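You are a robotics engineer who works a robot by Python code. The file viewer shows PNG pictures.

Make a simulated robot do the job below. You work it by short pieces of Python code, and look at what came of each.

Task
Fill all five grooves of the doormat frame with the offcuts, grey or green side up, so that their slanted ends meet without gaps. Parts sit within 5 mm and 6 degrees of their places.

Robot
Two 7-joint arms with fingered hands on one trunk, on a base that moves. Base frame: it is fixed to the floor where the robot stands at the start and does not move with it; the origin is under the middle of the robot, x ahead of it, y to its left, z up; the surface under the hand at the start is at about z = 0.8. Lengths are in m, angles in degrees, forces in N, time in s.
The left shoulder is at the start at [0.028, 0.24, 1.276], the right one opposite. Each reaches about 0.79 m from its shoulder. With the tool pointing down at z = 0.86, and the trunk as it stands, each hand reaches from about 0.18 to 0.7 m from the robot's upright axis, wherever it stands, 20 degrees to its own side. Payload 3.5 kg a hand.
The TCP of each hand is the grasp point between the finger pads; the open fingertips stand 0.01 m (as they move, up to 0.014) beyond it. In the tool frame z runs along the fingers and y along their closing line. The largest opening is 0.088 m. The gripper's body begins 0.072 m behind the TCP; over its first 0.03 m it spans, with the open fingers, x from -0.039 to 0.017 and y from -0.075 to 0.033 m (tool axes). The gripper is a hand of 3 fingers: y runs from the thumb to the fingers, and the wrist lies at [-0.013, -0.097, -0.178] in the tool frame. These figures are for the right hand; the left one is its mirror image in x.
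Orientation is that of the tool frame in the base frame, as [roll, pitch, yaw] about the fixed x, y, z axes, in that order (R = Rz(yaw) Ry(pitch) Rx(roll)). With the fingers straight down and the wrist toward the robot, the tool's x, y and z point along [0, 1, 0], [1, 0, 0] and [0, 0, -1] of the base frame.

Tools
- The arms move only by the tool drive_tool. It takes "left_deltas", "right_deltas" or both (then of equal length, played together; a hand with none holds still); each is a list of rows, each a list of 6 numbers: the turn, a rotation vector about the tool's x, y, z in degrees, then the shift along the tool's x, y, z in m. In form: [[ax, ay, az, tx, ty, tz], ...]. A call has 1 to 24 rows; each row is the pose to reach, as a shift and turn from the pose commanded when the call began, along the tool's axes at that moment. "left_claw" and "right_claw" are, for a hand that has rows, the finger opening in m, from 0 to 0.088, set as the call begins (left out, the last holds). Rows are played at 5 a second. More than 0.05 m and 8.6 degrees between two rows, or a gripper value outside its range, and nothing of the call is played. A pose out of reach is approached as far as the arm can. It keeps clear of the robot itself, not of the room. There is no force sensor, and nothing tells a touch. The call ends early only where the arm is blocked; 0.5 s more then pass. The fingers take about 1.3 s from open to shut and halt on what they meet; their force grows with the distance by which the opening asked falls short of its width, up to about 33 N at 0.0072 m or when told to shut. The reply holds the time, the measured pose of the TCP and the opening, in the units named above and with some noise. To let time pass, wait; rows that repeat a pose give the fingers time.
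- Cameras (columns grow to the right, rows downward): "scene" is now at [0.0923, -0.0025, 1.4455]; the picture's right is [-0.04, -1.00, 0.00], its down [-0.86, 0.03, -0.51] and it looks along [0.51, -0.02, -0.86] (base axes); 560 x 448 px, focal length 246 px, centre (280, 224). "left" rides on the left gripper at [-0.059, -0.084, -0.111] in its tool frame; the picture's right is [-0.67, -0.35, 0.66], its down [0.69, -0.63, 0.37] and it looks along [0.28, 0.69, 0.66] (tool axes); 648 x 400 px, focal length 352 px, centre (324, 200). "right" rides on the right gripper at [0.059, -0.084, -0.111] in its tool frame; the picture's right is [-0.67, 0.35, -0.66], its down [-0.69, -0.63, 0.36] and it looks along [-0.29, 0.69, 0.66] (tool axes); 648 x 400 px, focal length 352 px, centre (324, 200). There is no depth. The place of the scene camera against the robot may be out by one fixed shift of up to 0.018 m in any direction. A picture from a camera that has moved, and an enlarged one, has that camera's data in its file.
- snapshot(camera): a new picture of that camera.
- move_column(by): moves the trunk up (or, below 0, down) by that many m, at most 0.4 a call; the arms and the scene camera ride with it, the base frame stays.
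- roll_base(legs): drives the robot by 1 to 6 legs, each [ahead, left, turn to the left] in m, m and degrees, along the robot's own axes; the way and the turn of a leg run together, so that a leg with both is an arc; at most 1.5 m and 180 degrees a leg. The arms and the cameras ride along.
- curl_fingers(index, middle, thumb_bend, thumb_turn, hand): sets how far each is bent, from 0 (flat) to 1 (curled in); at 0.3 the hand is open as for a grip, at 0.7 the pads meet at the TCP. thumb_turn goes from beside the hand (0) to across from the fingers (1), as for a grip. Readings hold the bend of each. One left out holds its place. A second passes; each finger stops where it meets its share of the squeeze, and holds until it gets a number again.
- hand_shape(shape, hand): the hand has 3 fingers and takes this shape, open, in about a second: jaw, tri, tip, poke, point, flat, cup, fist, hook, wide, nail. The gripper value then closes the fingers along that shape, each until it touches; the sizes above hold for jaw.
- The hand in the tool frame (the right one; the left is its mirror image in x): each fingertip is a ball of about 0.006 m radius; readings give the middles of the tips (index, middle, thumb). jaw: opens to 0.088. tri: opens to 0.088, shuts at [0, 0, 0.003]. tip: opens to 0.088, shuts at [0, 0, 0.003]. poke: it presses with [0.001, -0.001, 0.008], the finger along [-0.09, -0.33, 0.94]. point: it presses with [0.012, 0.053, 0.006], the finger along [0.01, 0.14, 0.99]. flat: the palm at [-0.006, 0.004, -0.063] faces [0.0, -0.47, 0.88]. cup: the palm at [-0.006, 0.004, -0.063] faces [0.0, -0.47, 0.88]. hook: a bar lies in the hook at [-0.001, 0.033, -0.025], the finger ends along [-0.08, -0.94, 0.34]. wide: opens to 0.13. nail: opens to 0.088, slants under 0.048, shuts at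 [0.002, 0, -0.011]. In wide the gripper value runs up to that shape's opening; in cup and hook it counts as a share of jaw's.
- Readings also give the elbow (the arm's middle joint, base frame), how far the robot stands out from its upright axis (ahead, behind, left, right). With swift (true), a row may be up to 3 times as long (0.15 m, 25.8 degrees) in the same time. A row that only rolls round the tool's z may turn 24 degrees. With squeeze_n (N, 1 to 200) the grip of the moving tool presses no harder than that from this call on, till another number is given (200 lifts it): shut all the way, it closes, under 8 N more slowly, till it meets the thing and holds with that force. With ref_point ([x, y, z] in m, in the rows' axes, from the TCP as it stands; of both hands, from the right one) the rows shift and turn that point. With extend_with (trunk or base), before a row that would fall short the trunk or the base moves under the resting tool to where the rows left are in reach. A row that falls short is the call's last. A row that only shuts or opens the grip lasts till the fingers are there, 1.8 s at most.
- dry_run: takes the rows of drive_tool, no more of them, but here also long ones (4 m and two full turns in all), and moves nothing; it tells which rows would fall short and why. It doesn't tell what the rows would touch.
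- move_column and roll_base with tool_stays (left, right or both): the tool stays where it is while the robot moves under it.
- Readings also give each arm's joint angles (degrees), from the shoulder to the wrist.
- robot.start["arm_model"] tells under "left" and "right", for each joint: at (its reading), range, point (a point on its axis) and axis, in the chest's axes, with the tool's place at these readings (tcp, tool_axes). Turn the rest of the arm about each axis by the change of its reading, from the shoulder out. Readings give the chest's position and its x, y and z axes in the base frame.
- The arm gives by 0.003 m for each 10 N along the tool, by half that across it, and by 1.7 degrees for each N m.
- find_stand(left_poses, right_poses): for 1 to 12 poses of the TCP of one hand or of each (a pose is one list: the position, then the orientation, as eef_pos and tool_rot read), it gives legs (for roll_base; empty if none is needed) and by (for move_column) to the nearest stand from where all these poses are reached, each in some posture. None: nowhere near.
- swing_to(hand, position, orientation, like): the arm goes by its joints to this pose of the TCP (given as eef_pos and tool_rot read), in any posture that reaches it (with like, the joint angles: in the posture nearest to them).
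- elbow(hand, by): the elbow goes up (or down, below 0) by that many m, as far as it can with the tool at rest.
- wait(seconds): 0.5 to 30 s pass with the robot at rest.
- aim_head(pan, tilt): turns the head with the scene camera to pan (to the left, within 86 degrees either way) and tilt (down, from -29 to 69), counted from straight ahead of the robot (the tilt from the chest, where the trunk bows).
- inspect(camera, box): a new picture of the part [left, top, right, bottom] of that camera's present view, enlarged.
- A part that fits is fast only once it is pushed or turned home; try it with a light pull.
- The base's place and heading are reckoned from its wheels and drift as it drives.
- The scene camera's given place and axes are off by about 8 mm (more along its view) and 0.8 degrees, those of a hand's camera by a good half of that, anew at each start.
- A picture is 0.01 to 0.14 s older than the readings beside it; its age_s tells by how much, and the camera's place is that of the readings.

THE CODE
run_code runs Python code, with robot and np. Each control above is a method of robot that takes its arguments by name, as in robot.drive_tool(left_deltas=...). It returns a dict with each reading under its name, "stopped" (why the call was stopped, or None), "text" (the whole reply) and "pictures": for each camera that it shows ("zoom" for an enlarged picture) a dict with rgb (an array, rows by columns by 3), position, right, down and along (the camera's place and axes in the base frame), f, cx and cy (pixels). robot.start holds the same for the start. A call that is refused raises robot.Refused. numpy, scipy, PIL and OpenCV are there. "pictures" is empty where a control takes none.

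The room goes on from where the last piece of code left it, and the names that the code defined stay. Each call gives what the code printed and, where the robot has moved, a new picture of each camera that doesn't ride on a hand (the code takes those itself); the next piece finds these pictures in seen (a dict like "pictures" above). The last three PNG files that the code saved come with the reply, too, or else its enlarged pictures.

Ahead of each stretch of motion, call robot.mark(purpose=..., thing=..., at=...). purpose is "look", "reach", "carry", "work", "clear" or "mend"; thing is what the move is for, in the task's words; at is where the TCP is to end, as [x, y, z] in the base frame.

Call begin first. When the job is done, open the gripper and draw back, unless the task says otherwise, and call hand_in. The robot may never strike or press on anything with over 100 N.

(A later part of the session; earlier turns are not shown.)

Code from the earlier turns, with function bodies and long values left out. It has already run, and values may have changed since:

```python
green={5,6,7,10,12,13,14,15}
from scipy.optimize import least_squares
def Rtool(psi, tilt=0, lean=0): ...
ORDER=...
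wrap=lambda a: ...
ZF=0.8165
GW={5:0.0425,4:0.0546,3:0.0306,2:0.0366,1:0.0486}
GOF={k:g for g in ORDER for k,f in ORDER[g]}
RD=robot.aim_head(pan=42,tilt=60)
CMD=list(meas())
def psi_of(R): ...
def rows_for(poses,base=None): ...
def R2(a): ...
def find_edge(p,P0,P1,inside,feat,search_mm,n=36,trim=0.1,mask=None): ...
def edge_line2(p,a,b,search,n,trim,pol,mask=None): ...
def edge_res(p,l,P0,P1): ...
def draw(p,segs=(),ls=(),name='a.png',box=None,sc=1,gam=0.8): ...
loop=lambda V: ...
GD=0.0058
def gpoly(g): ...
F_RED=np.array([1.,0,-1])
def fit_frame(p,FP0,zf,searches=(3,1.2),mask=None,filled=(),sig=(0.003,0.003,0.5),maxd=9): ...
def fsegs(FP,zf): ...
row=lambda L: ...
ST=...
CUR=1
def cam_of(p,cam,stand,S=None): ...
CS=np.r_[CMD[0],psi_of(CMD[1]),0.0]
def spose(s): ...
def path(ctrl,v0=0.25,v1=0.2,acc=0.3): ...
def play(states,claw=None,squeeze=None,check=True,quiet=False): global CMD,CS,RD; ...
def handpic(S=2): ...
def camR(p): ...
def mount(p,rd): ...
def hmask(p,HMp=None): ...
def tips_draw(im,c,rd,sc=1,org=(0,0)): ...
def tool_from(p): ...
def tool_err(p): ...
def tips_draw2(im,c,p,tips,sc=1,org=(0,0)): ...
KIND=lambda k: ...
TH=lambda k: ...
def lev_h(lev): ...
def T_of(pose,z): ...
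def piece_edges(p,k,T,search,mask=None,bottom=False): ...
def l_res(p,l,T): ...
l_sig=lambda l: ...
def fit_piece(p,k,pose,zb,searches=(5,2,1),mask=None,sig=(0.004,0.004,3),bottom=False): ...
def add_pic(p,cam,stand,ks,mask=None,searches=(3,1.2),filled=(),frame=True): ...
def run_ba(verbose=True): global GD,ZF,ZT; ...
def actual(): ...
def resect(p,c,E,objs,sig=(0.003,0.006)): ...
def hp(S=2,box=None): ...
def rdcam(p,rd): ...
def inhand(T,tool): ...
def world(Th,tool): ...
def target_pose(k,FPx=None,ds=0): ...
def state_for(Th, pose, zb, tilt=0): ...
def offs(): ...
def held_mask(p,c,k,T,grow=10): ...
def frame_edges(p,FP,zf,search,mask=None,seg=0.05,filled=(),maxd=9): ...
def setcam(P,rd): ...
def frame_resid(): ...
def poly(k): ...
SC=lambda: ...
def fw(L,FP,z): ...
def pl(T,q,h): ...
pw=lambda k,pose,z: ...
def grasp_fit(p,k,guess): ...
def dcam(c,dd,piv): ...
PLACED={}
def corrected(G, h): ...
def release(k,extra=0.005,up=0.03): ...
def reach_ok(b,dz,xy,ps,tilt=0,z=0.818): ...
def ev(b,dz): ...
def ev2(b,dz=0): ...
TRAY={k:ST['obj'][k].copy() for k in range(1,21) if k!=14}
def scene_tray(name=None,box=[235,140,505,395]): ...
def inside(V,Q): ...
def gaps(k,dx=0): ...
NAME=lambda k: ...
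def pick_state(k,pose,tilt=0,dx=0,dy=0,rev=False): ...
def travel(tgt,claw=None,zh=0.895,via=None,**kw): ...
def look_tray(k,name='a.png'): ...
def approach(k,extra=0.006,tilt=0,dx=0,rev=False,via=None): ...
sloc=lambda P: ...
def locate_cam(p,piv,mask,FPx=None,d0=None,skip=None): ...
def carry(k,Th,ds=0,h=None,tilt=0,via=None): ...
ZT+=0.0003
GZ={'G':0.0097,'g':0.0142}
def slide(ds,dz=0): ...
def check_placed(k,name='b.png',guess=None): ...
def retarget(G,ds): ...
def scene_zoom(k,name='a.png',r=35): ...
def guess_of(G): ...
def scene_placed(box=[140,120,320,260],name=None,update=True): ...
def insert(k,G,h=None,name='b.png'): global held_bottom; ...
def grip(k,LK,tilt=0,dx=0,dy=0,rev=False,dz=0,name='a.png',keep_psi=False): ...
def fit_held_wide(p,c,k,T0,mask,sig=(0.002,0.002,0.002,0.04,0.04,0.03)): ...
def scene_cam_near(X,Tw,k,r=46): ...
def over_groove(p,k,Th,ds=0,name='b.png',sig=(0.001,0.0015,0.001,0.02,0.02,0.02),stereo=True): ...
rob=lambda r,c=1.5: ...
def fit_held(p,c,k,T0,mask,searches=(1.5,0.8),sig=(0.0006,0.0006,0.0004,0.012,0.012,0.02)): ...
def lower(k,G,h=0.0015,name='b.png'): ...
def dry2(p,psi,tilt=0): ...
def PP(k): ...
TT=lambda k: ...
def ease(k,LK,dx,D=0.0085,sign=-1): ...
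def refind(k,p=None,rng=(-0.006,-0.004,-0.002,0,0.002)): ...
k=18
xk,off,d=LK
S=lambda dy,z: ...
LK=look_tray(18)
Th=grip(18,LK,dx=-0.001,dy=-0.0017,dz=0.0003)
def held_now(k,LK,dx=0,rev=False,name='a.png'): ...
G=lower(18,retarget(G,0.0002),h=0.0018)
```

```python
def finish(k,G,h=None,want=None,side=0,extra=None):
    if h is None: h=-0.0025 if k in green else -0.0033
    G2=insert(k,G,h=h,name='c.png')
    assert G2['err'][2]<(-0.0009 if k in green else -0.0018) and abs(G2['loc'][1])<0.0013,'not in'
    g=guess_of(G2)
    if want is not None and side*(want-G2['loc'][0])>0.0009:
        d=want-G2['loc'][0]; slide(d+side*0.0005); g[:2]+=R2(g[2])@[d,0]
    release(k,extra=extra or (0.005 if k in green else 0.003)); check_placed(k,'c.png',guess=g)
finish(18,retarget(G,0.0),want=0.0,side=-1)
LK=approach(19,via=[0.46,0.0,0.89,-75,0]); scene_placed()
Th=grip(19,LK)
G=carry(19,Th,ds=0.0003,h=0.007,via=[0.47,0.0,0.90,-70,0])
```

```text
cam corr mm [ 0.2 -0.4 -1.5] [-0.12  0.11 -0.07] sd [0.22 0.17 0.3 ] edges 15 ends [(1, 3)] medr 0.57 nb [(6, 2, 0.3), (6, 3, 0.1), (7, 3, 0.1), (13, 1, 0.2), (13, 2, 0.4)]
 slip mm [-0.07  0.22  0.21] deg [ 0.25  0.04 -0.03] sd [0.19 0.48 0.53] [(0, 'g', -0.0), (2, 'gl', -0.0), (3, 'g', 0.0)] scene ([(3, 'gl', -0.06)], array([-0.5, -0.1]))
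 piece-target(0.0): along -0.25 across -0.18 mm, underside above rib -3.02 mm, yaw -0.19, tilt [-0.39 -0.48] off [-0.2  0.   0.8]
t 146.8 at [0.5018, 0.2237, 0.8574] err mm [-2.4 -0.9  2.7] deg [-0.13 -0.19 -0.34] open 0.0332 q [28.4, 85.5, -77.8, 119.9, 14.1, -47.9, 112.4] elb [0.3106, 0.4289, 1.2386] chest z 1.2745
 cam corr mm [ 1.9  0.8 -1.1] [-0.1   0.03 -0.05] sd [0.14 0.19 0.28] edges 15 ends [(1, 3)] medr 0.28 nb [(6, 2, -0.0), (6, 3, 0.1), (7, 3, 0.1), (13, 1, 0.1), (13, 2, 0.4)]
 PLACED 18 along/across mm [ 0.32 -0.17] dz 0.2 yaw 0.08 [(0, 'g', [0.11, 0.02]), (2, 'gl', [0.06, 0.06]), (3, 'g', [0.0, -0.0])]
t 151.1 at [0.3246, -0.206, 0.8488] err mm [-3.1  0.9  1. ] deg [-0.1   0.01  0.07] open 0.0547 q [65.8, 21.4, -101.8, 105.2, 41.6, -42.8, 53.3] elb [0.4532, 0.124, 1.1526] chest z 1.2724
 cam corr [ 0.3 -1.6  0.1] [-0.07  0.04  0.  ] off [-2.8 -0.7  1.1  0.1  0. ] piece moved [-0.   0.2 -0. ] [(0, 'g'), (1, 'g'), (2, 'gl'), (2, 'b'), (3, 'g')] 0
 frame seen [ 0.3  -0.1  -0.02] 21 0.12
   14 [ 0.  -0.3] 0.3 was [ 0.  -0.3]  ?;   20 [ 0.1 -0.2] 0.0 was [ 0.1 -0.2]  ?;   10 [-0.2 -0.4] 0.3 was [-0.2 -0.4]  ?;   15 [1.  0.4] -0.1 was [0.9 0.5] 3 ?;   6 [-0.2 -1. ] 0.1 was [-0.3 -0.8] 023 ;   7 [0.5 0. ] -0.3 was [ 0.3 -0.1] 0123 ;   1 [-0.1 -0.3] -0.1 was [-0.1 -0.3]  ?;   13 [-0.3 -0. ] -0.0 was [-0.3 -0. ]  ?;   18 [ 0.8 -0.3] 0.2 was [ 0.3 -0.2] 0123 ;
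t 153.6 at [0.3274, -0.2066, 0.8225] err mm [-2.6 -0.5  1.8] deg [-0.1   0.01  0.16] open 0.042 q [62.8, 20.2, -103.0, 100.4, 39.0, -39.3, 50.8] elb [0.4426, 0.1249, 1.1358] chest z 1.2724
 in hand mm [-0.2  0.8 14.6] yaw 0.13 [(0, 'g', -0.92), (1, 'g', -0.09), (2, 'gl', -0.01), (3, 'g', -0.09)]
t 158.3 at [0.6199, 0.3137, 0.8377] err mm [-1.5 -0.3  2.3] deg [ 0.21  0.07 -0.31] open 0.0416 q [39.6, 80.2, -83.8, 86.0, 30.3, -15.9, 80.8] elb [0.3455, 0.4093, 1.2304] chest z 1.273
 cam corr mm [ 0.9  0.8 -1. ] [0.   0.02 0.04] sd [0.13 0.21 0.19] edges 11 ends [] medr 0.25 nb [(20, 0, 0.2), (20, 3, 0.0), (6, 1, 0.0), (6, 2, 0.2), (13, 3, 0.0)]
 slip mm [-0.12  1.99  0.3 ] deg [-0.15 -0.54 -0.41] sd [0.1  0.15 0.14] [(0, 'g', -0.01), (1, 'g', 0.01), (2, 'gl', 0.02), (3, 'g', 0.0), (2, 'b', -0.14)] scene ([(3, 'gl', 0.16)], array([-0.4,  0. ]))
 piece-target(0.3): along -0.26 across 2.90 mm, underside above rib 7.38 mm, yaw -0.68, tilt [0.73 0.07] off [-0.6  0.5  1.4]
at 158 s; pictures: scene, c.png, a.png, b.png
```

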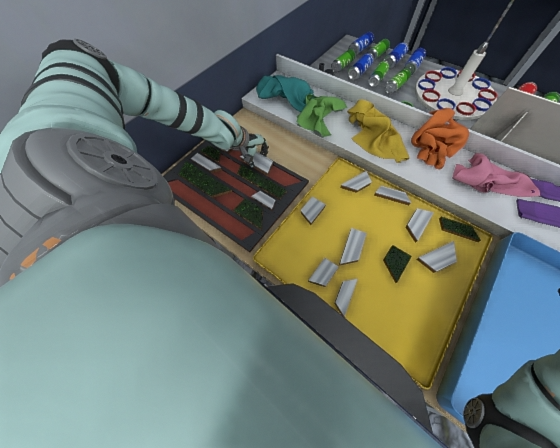

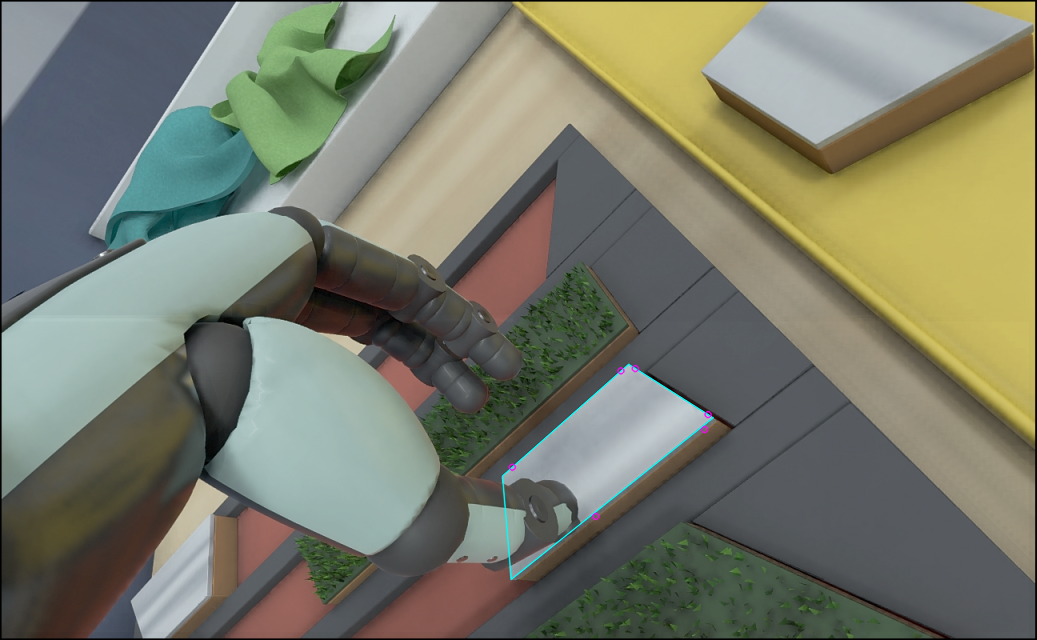

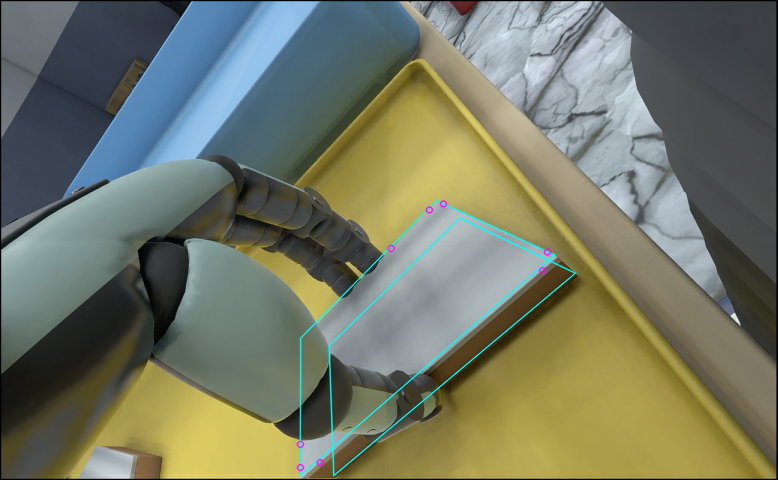

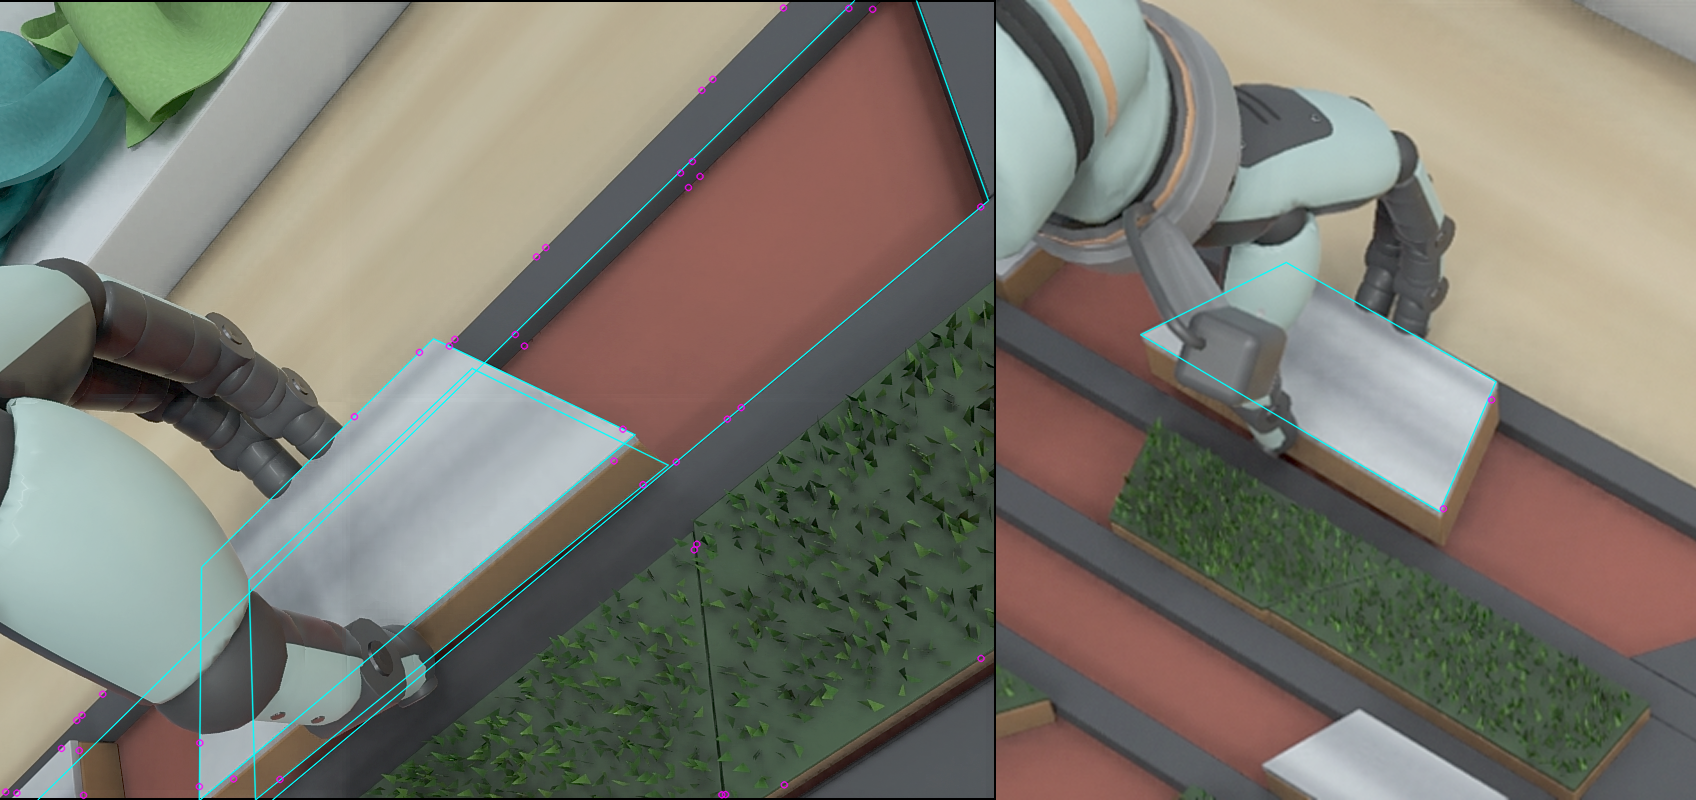

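```python
G=lower(19,retarget(G,0.0004),h=0.0018)
if abs(G['loc'][1])<0.0009 and abs(G['err'][3])<0.6:
    finish(19,G)
    LK=approach(2); scene_placed()
```

```text
cam corr mm [ 1.1  0.  -0.5] [ 0.   -0.   -0.02] sd [0.13 0.21 0.18] edges 11 ends [] medr 0.26 nb [(20, 0, 0.2), (20, 3, 0.0), (6, 1, 0.0), (6, 2, 0.2), (13, 3, 0.0)]
 slip mm [ 0.   -0.01 -0.01] deg [-0.01 -0.01 -0.  ] sd [0.09 0.14 0.13] [(0, 'g', -0.0), (1, 'g', 0.01), (2, 'gl', 0.02), (3, 'g', 0.0), (2, 'b', -0.15)] scene ([(0, 'g', -0.02), (2, 'gl', -0.06), (3, 'gl', 0.17)], array([-0.5, -0.1]))
 piece-target(0.4): along -0.31 across -0.53 mm, underside above rib 2.06 mm, yaw 0.15, tilt [0.65 0.24] off [-0.1  0.2  1.6]
 cam corr mm [0.8 1.1 0.6] [-0.02  0.01  0.14] sd [0.14 0.21 0.18] edges 12 ends [] medr 0.27 nb [(20, 0, 0.2), (20, 3, 0.1), (6, 1, 0.1), (6, 2, 0.2), (13, 3, 0.0)]
 slip mm [-0.91 -0.04  0.36] deg [-0.21  3.05  0.75] sd [0.1  0.16 0.14] [(0, 'g', -0.01), (1, 'g', 0.01), (2, 'gl', 0.02), (3, 'g', 0.0)] scene ([(0, 'g', 0.19), (3, 'gl', 0.16)], array([-0.6, -0. ]))
 piece-target(0.0): along -0.93 across 0.06 mm, underside above rib -2.70 mm, yaw 0.87, tilt [-2.42 -0.04] off [-0.3 -0.2  1.9]
t 161.8 at [0.6232, 0.3154, 0.8568] err mm [-0.6  1.1  2.4] deg [ 0.23  0.17 -0.03] open 0.0518 q [42.8, 82.7, -85.9, 88.7, 34.4, -17.5, 79.6] elb [0.3433, 0.4111, 1.2473] chest z 1.273
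 cam corr mm [ 0.7 -1.  -0.7] [-0.01  0.    0.11] sd [0.14 0.22 0.21] edges 9 ends [] medr 0.19 nb [(20, 0, 0.1), (20, 3, 0.0), (6, 1, 0.1), (13, 3, 0.0)]
 PLACED 19 along/across mm [-0.22 -0.13] dz 0.65 yaw 0.4 [(0, 'g', [0.03, -0.03]), (1, 'g', [0.02, 0.03]), (2, 'gl', [0.01, 0.02]), (3, 'g', [0.02, 0.04])]
t 164.5 at [0.6904, -0.0089, 0.851] err mm [-1.6 -3.   3.2] deg [ 0.24  0.21 -0.15] open 0.0493 q [63.7, 17.4, -75.8, 43.5, 71.5, -101.7, 151.8] elb [0.4428, 0.1036, 1.1474] chest z 1.2752
 cam corr [ 1.  -0.2 -1.2] [-0.04  0.15  0.26] off [-0.7 -3.2  2.   0.1  0. ] piece moved [-0.4 -0.2  0.1] [(0, 'g'), (2, 'gl'), (2, 'b'), (3, 'gl'), (3, 'b')] 3
 frame seen [ 0.22  0.01 -0.03] 16 0.08
   14 [ 0.  -0.3] 0.3 was [ 0.  -0.3]  ?;   20 [ 0.1 -0.2] 0.0 was [ 0.1 -0.2]  ?;   10 [-0.2 -0.4] 0.3 was [-0.2 -0.4]  ?;   15 [0.9 0.5] -0.0 was [0.9 0.5]  ?;   6 [-0.2 -0.9] 0.1 was [-0.3 -0.9] 023 ;   7 [0.5 0. ] -0.3 was [ 0.4 -0. ] 0123 ;   1 [-0.1 -0.3] -0.1 was [-0.1 -0.3]  ?;   13 [-0.3 -0. ] 0.0 was [-0.3 -0. ]  ?;   18 [ 0.9 -0.3] 0.2 was [ 0.6 -0.2] 0123 ;   19 [0.2 0. ] 4.6 was [-0.2 -0.1] 3 ?;
at 164 s; pictures: scene, b.png, c.png, a.png
```

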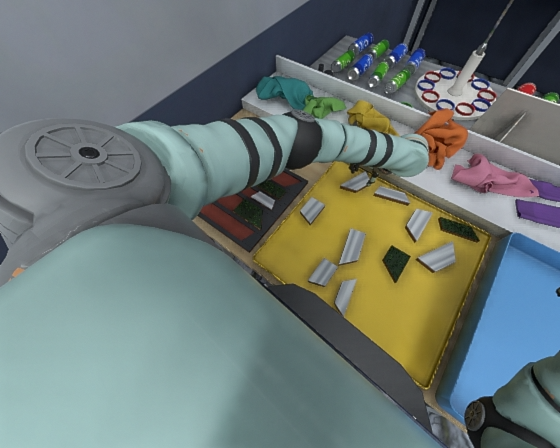

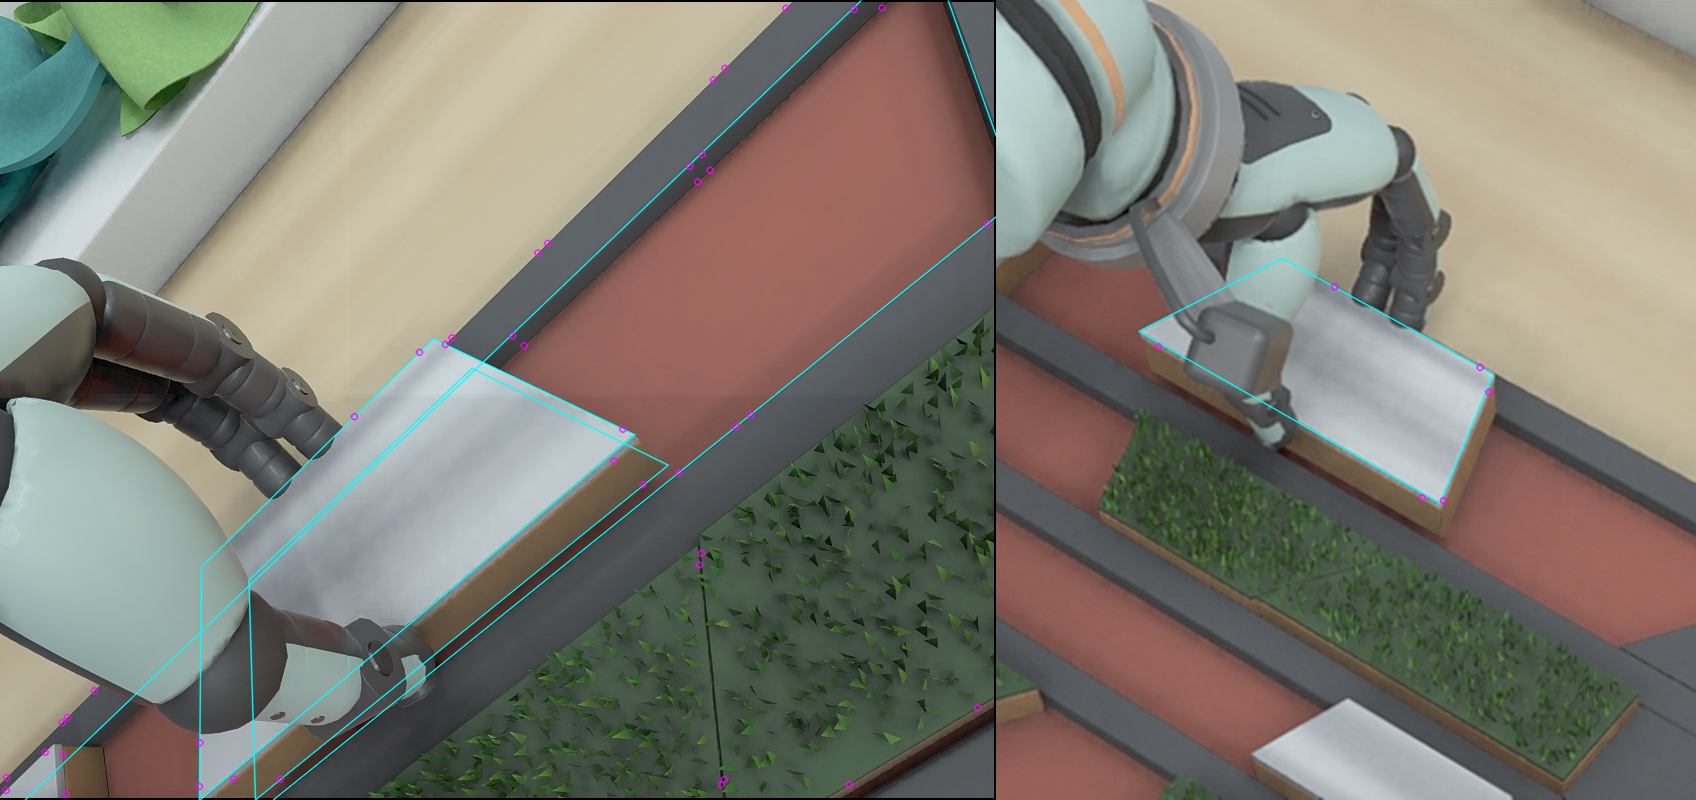

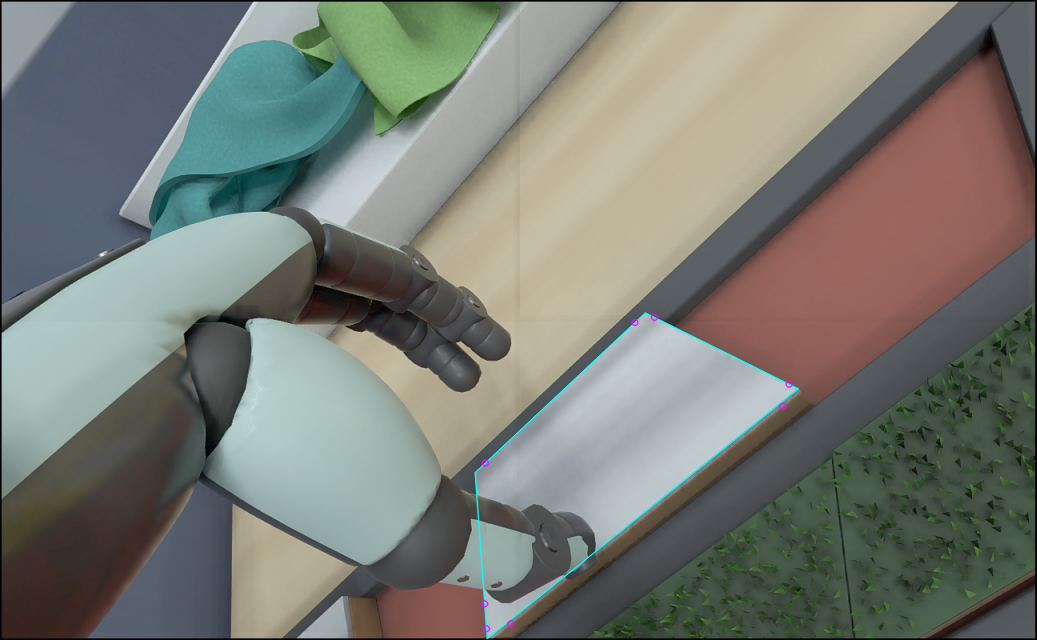

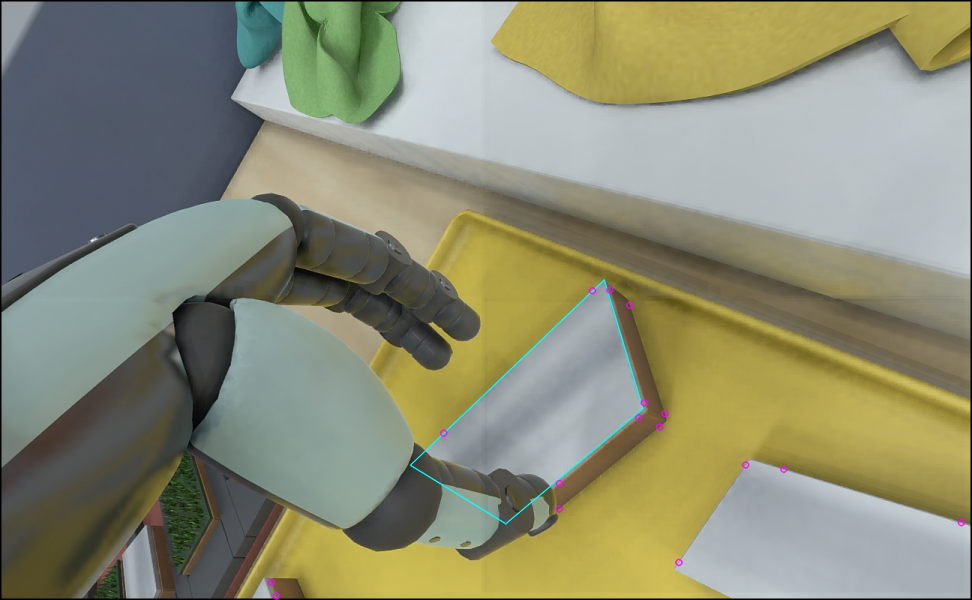

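```python
def adj(Th):
    t=Th[0].copy(); t[1]=0.3*t[1]+0.7*(-0.001); return (t,Th[1])
Th=adj(grip(2,LK))
G=carry(2,Th,ds=0.0002,h=0.006)
```

```text
t 167.4 at [0.6906, -0.0024, 0.8221] err mm [-1.4 -0.   2.3] deg [ 0.1   0.17 -0.26] open 0.0373 q [62.2, 13.4, -77.0, 34.7, 67.7, -94.1, 147.0] elb [0.4377, 0.0882, 1.1358] chest z 1.2752
 in hand mm [-1.8  1.1 13.8] yaw 0.06 [(0, 'g', -1.33), (2, 'gl', -0.01), (3, 'gl', -0.0)]
t 171.2 at [0.3826, 0.25, 0.8351] err mm [-2.1 -0.1  1.6] deg [-0.18  0.13 -0.08] open 0.0363 q [23.9, 89.3, -96.7, 128.3, -14.2, -57.6, 138.1] elb [0.2827, 0.4406, 1.2489] chest z 1.2751
 cam corr mm [ 1.3  1.  -1. ] [ 0.15 -0.27  0.12] sd [0.17 0.07 0.29] edges 9 ends [(5, 3), (0, 3), (0, 3), (0, 3), (0, 3), (0, 3)] medr 0.36 nb [(15, 2, 0.2), (15, 3, 0.1), (6, 2, 0.2), (6, 3, -0.2), (7, 3, 0.2), (18, 0, 0.3), (18, 2, 0.7), (18, 3, -0.0)]
 slip mm [1.23 0.23 0.05] deg [-0.28 -1.39 -1.07] sd [0.11 0.41 0.47] [(0, 'g', 0.0), (2, 'gl', 0.0), (3, 'gl', 0.02), (2, 'b', -0.0), (3, 'b', -0.16)] scene None
 piece-target(0.2): along 1.28 across 1.41 mm, underside above rib 5.31 mm, yaw -1.02, tilt [ 1.18 -0.42] off [-0.8  0.9  0.6]
at 171 s; pictures: scene, a.png, b.png
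```

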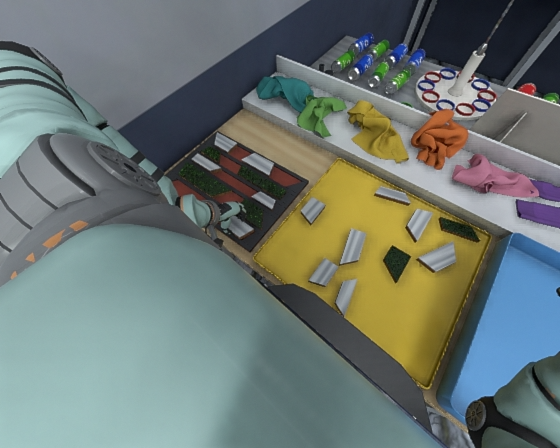

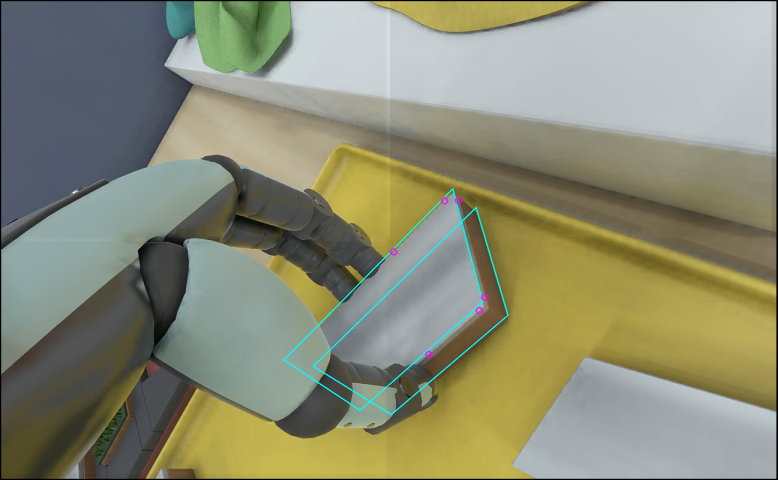

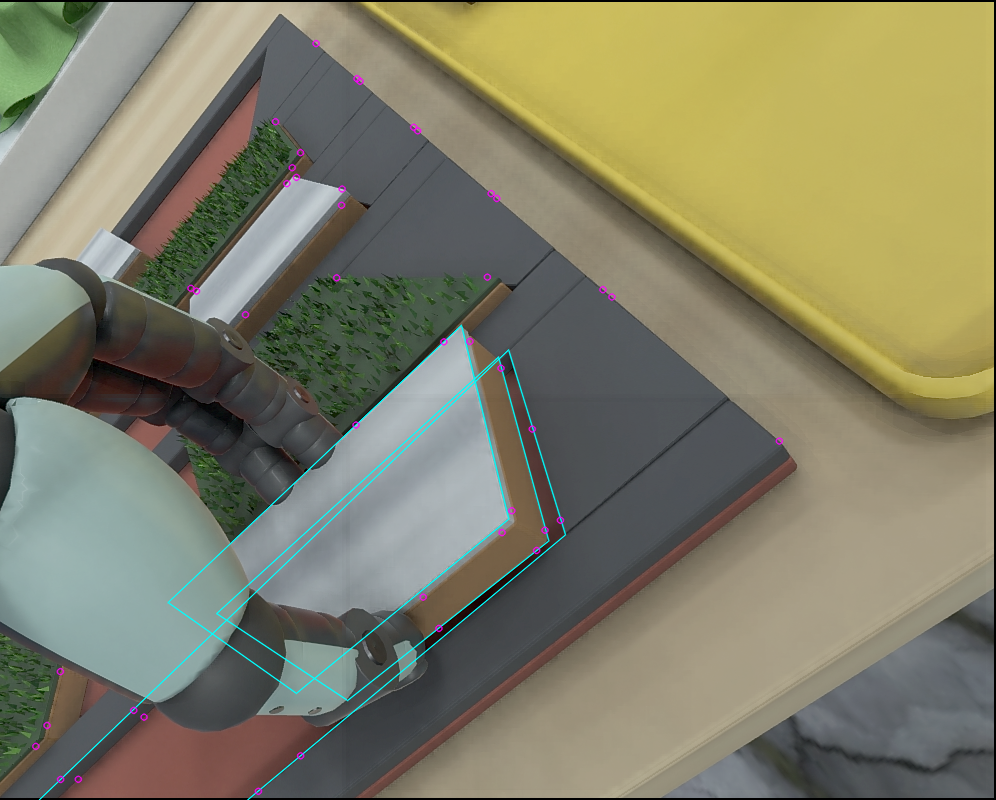

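```python
cc=G['cc']; FPx=ST['obj'][0]
for s0 in (0.01,0.05):
    W=fw([[s0,0],[s0+0.04,0]],FPx,ZF-GD); ins=np.r_[R2(FPx[2])@[0,-1],0]; l=find_edge(cc,W[0],W[1],ins,-F_RED,1.5)
    print(edge_res(cc,l,W[0],W[1]) if l else None)
G=lower(2,retarget(G,0.0003),h=0.0018)
```

```text
[0.16798184 0.17242812]
[0.19398443 0.20361595]
 cam corr mm [ 0.1  0.4 -0.2] [ 0.   -0.03  0.  ] sd [0.15 0.07 0.27] edges 9 ends [(0, 3), (0, 3), (0, 3), (0, 3), (0, 3), (0, 3)] medr 0.21 nb [(15, 2, 0.2), (15, 3, -0.1), (6, 2, 0.2), (6, 3, -0.2), (7, 3, 0.2), (18, 0, 0.5), (18, 2, 0.5), (18, 3, -0.0)]
 slip mm [0.04 0.   0.04] deg [-0.  -0.1  0. ] sd [0.11 0.4  0.47] [(0, 'g', 0.0), (2, 'gl', 0.0), (3, 'gl', 0.02), (2, 'b', -0.0), (3, 'b', -0.14)] scene None
 piece-target(0.3): along -0.10 across -0.64 mm, underside above rib 2.65 mm, yaw -0.04, tilt [ 1.09 -0.2 ] off [-0.2  0.6  1.4]
at 172 s; pictures: scene, b.png
```

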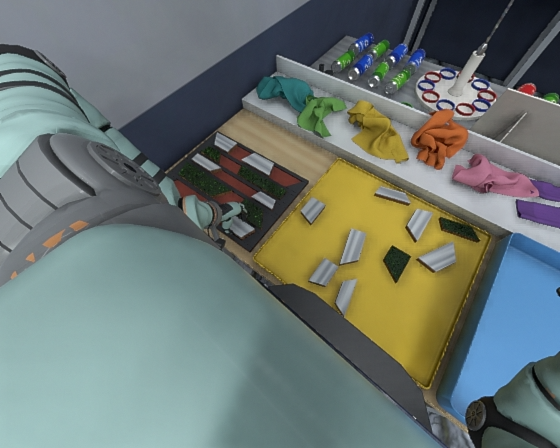

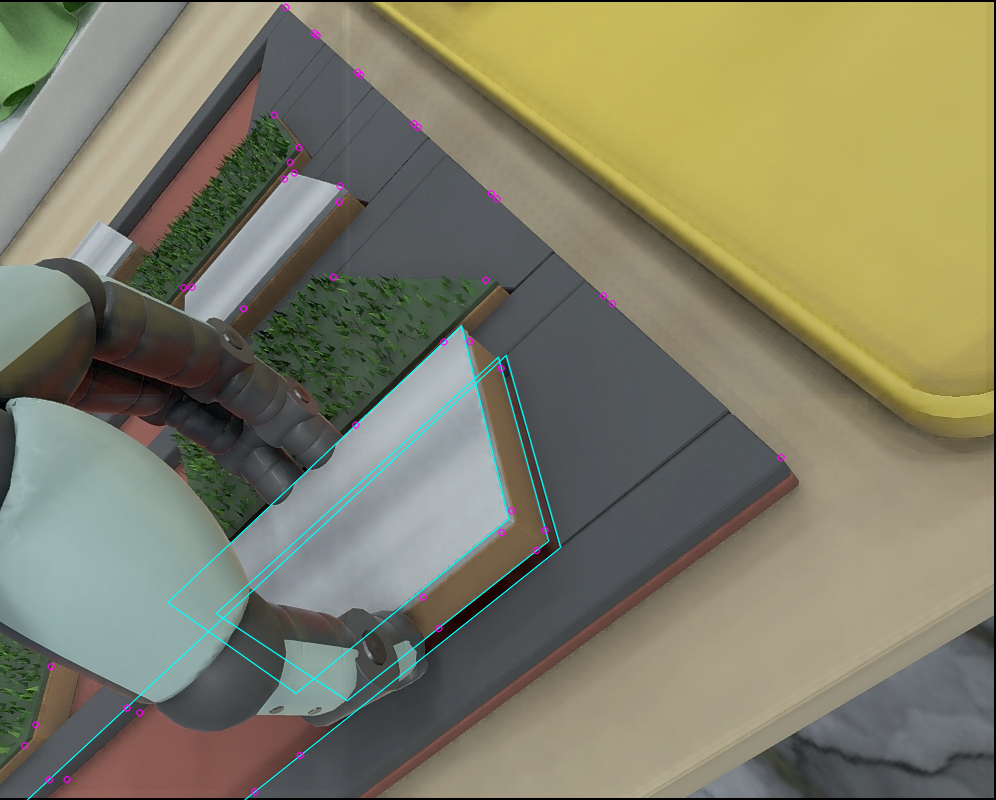

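```python
finish(2,G,want=0.0,side=-1)
def dry_from(b,seq):
    # seq: list of (xy,z,psi,tilt) in the room, tested as if the base stood at b
    bn=RD['robot x, y, heading']; da=bn[2]-b[2]; S=[CS]
    for xy,z,ps,tl in seq: S.append(np.r_[R2(da)@(np.array(xy)-b[:2])+bn[:2],z,ps+da,tl])
    rows=[]; n=max(2,24//len(seq))
    for a_,b_ in zip(S[:-1],S[1:]): rows+=[a_+(b_-a_)*t for t in np.linspace(0,1,n+1)[1:]]
    t=robot.dry_run(left_deltas=rows_for([spose(s) for s in rows]))['text']
    if t.startswith('every row'): return 'ok'
    import re
    m=re.search(r'\(row (\d+): ([^;]*); short by ([\d.]+) m',t); return ('%s/%d %s %s'%(m.group(1),n,m.group(2)[:26].replace('the arm ','').replace("would meet the rob","body"),m.group(3))+('*' if 'another posture' in t else '')) if m else t[:100]
def test_stand(b,ks=(4,5,8,12,16,17),ts=(4,9,17),tl={}):
    b=np.array(b,float); out={}
    for k in ks:
        ps=wrap(TRAY[k][2]-90); ps=ps if abs(ps)<150 else wrap(ps+180)
        out['p%d'%k]=dry_from(b,[((0.52,0.25),0.89,-8,0),(TRAY[k][:2],0.89,ps,tl.get(k,0)),(TRAY[k][:2],0.816,ps,tl.get(k,0))])
    for k in ts: out['t%d'%k]=dry_from(b,[((0.52,0.25),0.89,-8,0),(target_pose(k)[:2],0.89,-8.6,tl.get(k,0)),(target_pose(k)[:2],0.82,-8.6,tl.get(k,0))])
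    return {k:v for k,v in out.items() if v!='ok'}
for b in [(0.055,-0.12,-40),(0.052,-0.14,-40),(0.052,-0.15,-35),(0.048,-0.17,-30),(0.046,-0.2,-25),(0.046,-0.2,-35),(0.04,-0.24,-25)]: print(b,test_stand(b))
```

```text
cam corr mm [ 1.6  0.2 -2.5] [-0.02  0.04 -0.01] sd [0.17 0.07 0.26] edges 9 ends [(0, 3), (0, 3), (0, 3), (0, 3), (0, 3), (0, 3)] medr 0.27 nb [(15, 2, 0.2), (15, 3, -0.2), (6, 2, 0.2), (6, 3, -0.2), (7, 2, 0.1), (7, 3, 0.3), (18, 0, 0.5), (18, 2, 0.4), (18, 3, -0.0)]
 slip mm [-0.44  0.1  -0.02] deg [0.17 0.75 0.71] sd [0.13 0.63 0.71] [(0, 'g', 0.0), (2, 'gl', 0.0), (3, 'gl', 0.0)] scene None
 piece-target(0.0): along -0.06 across 0.38 mm, underside above rib -3.68 mm, yaw 0.66, tilt [0.3  0.03] off [-0.5  0.8  1. ]
t 175.0 at [0.3851, 0.2494, 0.8572] err mm [-0.2  0.5  3.1] deg [-0.18  0.13 -0.03] open 0.0457 q [24.3, 92.6, -95.3, 132.3, -11.2, -58.1, 136.6] elb [0.2834, 0.4431, 1.2673] chest z 1.2751
 cam corr mm [-0.1 -0.  -1.8] [ 0.02 -0.01 -0.03] sd [0.2  0.1  0.29] edges 7 ends [(0, 3), (0, 3), (0, 3), (0, 3), (0, 3)] medr 0.38 nb [(15, 2, 0.2), (15, 3, -0.2), (6, 2, 0.2), (6, 3, -0.2), (7, 2, -0.4), (7, 3, 0.5), (18, 0, 0.3), (18, 2, 0.4), (18, 3, -0.1)]
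 PLACED 2 along/across mm [-0.02  0.52] dz 0.51 yaw 0.66 [(0, 'g', [0.13, 0.05]), (2, 'gl', [0.09, 0.1]), (3, 'gl', [-0.01, 0.01])]
(0.055, -0.12, -40) {'p12': '15/8 body 0.016*', 'p16': '15/8 body 0.006*', 'p17': '14/8 body 0.017*'}
(0.052, -0.14, -40) {'p12': '15/8 body 0.007*', 'p16': '16/8 body 0.037*', 'p17': '14/8 body 0.01*'}
(0.052, -0.15, -35) {'p12': '16/8 body 0.052*', 'p16': '16/8 body 0.018*', 'p17': '15/8 body 0.031*'}
(0.048, -0.17, -30) {'p12': '16/8 body 0.044', 'p16': '16/8 body 0.006*', 'p17': '15/8 body 0.015*', 't9': '23/8 is stretched 0.006'}
(0.046, -0.2, -25) {'p12': '16/8 body 0.032*', 'p17': '16/8 body 0.05*', 't4': '20/8 is stretched 0.006', 't9': '16/8 is stretched 0.003'}
(0.046, -0.2, -35) {'p12': '16/8 body 0.033*', 'p16': '16/8 body 0.008*', 'p17': '15/8 body 0.028*', 't4': '17/8 is stretched 0.01', 't9': '17/8 is stretched 0.007'}
(0.04, -0.24, -25) {'p12': '16/8 body 0.012*', 'p17': '16/8 body 0.031*', 't4': '15/8 is stretched 0.004', 't9': '15/8 is stretched 0.015'}
at 175 s; pictures: scene, c.png
```

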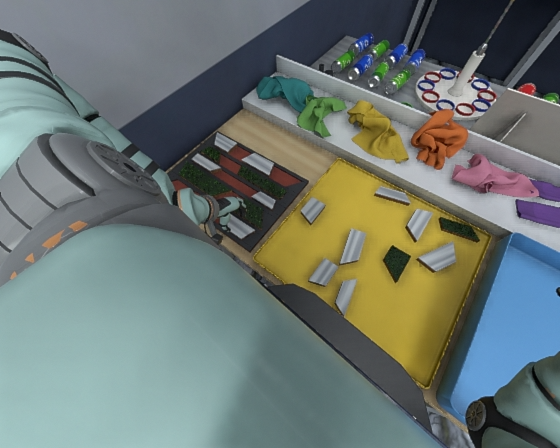

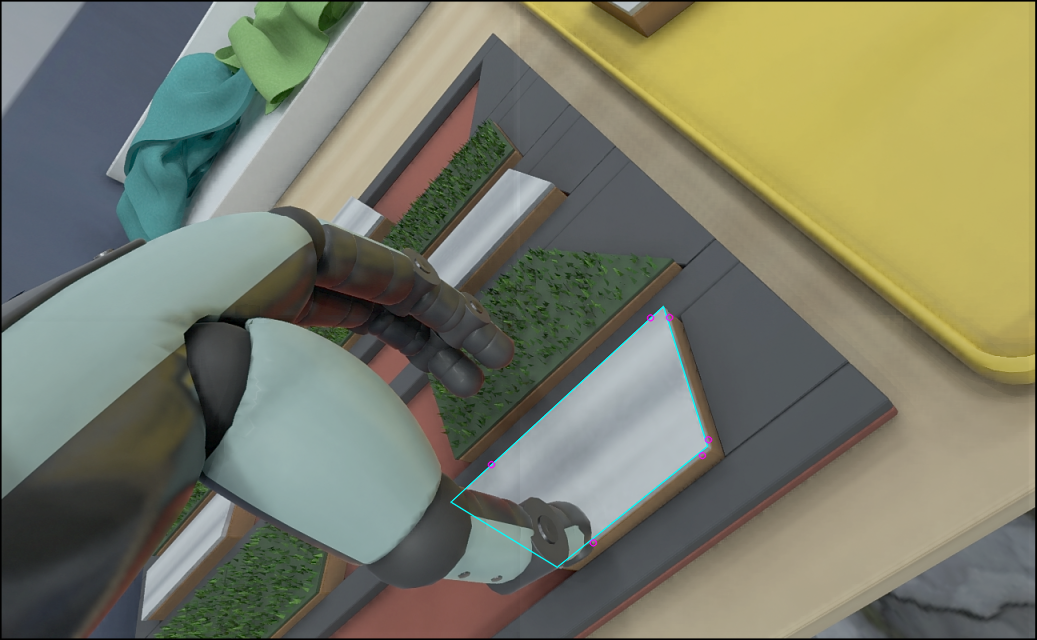

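```python
bn=np.array(RD['robot x, y, heading'])
def test_rev(b,k,end,tl=0):
    ps=wrap(TRAY[k][2]-90+180); tp=target_pose(k)[:2]
    return ps,dry_from(np.array(b),[(TRAY[k][:2],0.89,ps,tl),(TRAY[k][:2],0.82,ps,tl),((TRAY[k][:2]+tp)/2,0.89,(ps+end)/2,tl),(tp,0.89,end,tl),(tp,0.82,end,tl)])
for k in (12,16,17,3):
    for end in ((-188.6,) if k!=3 else (-188.6,171.4)):
        for tl in (0,-15,15): print(k,end,tl,test_rev(bn,k,end,tl))
for tl in (-25,-15,15,25): print(tl,test_stand((0.052,-0.14,-40),ks=(12,16,17),ts=(12,16,17),tl={12:tl,16:tl,17:tl}))
```

```text
12 -188.6 0 (np.float64(-99.75418595560058), 'ok')
12 -188.6 -15 (np.float64(-99.75418595560058), 'ok')
12 -188.6 15 (np.float64(-99.75418595560058), '16/4 joint 3, 5 at its end (1 i 0.027*')
16 -188.6 0 (np.float64(-99.7602639713242), '16/4 joint 3, 5 at its end (1 i 0.02*')
16 -188.6 -15 (np.float64(-99.7602639713242), 'ok')
16 -188.6 15 (np.float64(-99.7602639713242), '16/4 joint 5 at its end (1 is a 0.022*')
17 -188.6 0 (np.float64(-88.39129433525426), 'ok')
17 -188.6 -15 (np.float64(-88.39129433525426), 'ok')
17 -188.6 15 (np.float64(-88.39129433525426), '16/4 joint 3, 5 at its end (1 i 0.029*')
3 -188.6 0 (np.float64(5.565596155746846), 'ok')
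3 -188.6 -15 (np.float64(5.565596155746846), 'ok')
3 -188.6 15 (np.float64(5.565596155746846), '8/4 is stretched 0.005*')
3 171.4 0 (np.float64(5.565596155746846), 'ok')
3 171.4 -15 (np.float64(5.565596155746846), '14/4 body 0.005*')
3 171.4 15 (np.float64(5.565596155746846), '8/4 is stretched 0.005*')
-25 {'p12': '16/8 body 0.014*', 'p16': '15/8 body 0.007*', 'p17': '14/8 body 0.012*'}
-15 {'p12': '16/8 body 0.023*', 'p16': '16/8 body 0.029*', 'p17': '14/8 body 0.009*'}
15 {'p12': '15/8 body 0.035*', 'p16': '15/8 body 0.022*', 'p17': '14/8 body 0.028*'}
25 {'p12': '15/8 body 0.052*', 'p16': '15/8 body 0.036*', 'p17': '14/8 body 0.038*'}
at 175 s; pictures: scene
```

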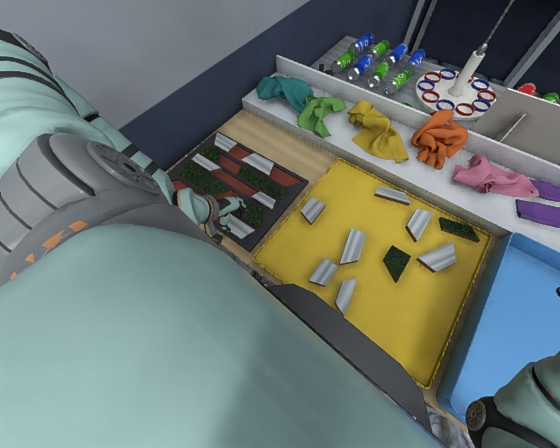

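```python
def state_for(Th,pose,zb,tilt=0):
    rev=Th[1][0,0]<0; near=NEAR_REV if rev else -8.6; psi=near
    for _ in range(3):
        Rw=Rtool(psi,tilt)@Th[1]; psi+=wrap(pose[2]-np.degrees(np.arctan2(Rw[1,0],Rw[0,0])))
    return np.r_[np.r_[pose[:2],zb]-Rtool(psi,tilt)@Th[0],psi,tilt]
NEAR_REV=-188.6
def room(k):
    g=GOF[k]; ks=[j for j,f in ORDER[g]]; i=ks.index(k); FPx=ST['obj'][0]; out=[]
    loc=lambda V:(V[:,:2]-FPx[:2])@R2(FPx[2]); me=loc(pw(k,target_pose(k),0))
    for side,j,mi,oi in ((-1,i-1,(0,3),(1,2)),(1,i+1,(1,2),(0,3))):
        if j<0 or j>3: O=gpoly(g)*SC(); O=O[list(mi)]
        elif ks[j] in PLACED: O=loc(pw(ks[j],PLACED[ks[j]],0))[list(oi)]
        else: out.append(np.nan); continue
        out.append(min(side*(O[0,0]+(m[1]-O[0,1])*(O[1,0]-O[0,0])/(O[1,1]-O[0,1])-m[0]) for m in me[list(mi)]))
    print(' room right/left mm',np.round(np.array(out)*1e3,2)); return out
r_=room(12); ds=(r_[1]-r_[0])/2
GZ['G']=0.0096
LK=approach(12,rev=True); scene_placed()
Th=adj(grip(12,LK,rev=True))
G=carry(12,Th,ds=ds,h=0.009)
```

```text
room right/left mm [1.1  2.22]
t 178.9 at [0.4921, -0.1771, 0.8448] err mm [-1.5  1.1  1.6] deg [-0.02 -0.1   0.15] open 0.0607 q [90.0, 17.9, -131.4, 79.0, 33.2, 11.3, 53.2] elb [0.4744, 0.0735, 1.2633] chest z 1.2752
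 cam corr [-0.3 -0.9  0.1] [ 0.   -0.   -0.01] off [-1.8  0.1  1.8  0.1  0. ] piece moved [ 0.1  0.  -0. ] [(1, 'Gl'), (1, 'b'), (2, 'G')] 2
 frame seen [ 0.21 -0.02 -0.02] 24 0.13
   14 [ 0.  -0.3] 0.3 was [ 0.  -0.3]  ?;   20 [ 0.1 -0.2] 0.0 was [ 0.1 -0.2]  ?;   10 [-0.2 -0.4] 0.3 was [-0.2 -0.4]  ?;   15 [1.3 0.7] -0.1 was [0.9 0.5] 03 ;   6 [-0.2 -1. ] 0.1 was [-0.2 -0.9] 023 ;   7 [ 0.5 -0.6] -0.4 was [0.5 0. ] 0123 ;   1 [-0.1 -0.3] -0.1 was [-0.1 -0.3]  ?;   13 [-0.3  0.4] 0.0 was [-0.3 -0. ] 012 ;   18 [ 0.8 -0.3] 0.2 was [ 0.7 -0.3] 0123 ;   19 [ 0.  -0.6] 0.4 was [-0.2 -0.1] 0123 ;   2 [-0.1  0.4] 0.8 was [-0.   0.5] 0123 ;
t 181.1 at [0.493, -0.1772, 0.8163] err mm [-1.9  1.2  0.9] deg [-0.1   0.02 -0.19] open 0.0493 q [86.0, 15.1, -132.6, 72.7, 31.7, 13.9, 52.1] elb [0.4681, 0.0695, 1.2368] chest z 1.2752
 in hand mm [-0.2  0.3  9.2] yaw -179.49 [(1, 'Gl', 0.0), (2, 'G', 0.05)]
t 185.3 at [0.4579, 0.324, 0.8327] err mm [-1.   0.6  0.7] deg [ 0.11  0.08 -0.02] open 0.0488 q [69.3, 69.0, -125.5, 82.8, -80.8, 74.3, -8.9] elb [0.4182, 0.3441, 1.2643] chest z 1.2773
 cam corr mm [1.1 0.4 0.1] [ 0.1   0.08 -0.05] sd [0.08 0.24 0.14] edges 18 ends [(0, 3), (0, 3)] medr 0.86 nb [(10, 3, -0.4), (15, 0, -0.1), (15, 1, 0.2), (15, 3, 0.5), (2, 0, 0.6), (2, 3, 0.4)]
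 slip mm [-0.39  0.23  0.34] deg [0.17 0.17 0.01] sd [0.27 0.22 0.2 ] [(1, 'Gl', 0.01), (2, 'G', 0.29), (0, 'b', 0.04), (1, 'b', -0.1)] scene ([(3, 'Gl', 0.03)], array([-0.5,  0.1]))
 piece-target(0.6): along -0.04 across 0.56 mm, underside above rib 8.82 mm, yaw -0.06, tilt [0.02 0.27] off [0.  1.  0.8]
at 185 s; pictures: scene, a.png, b.png
```

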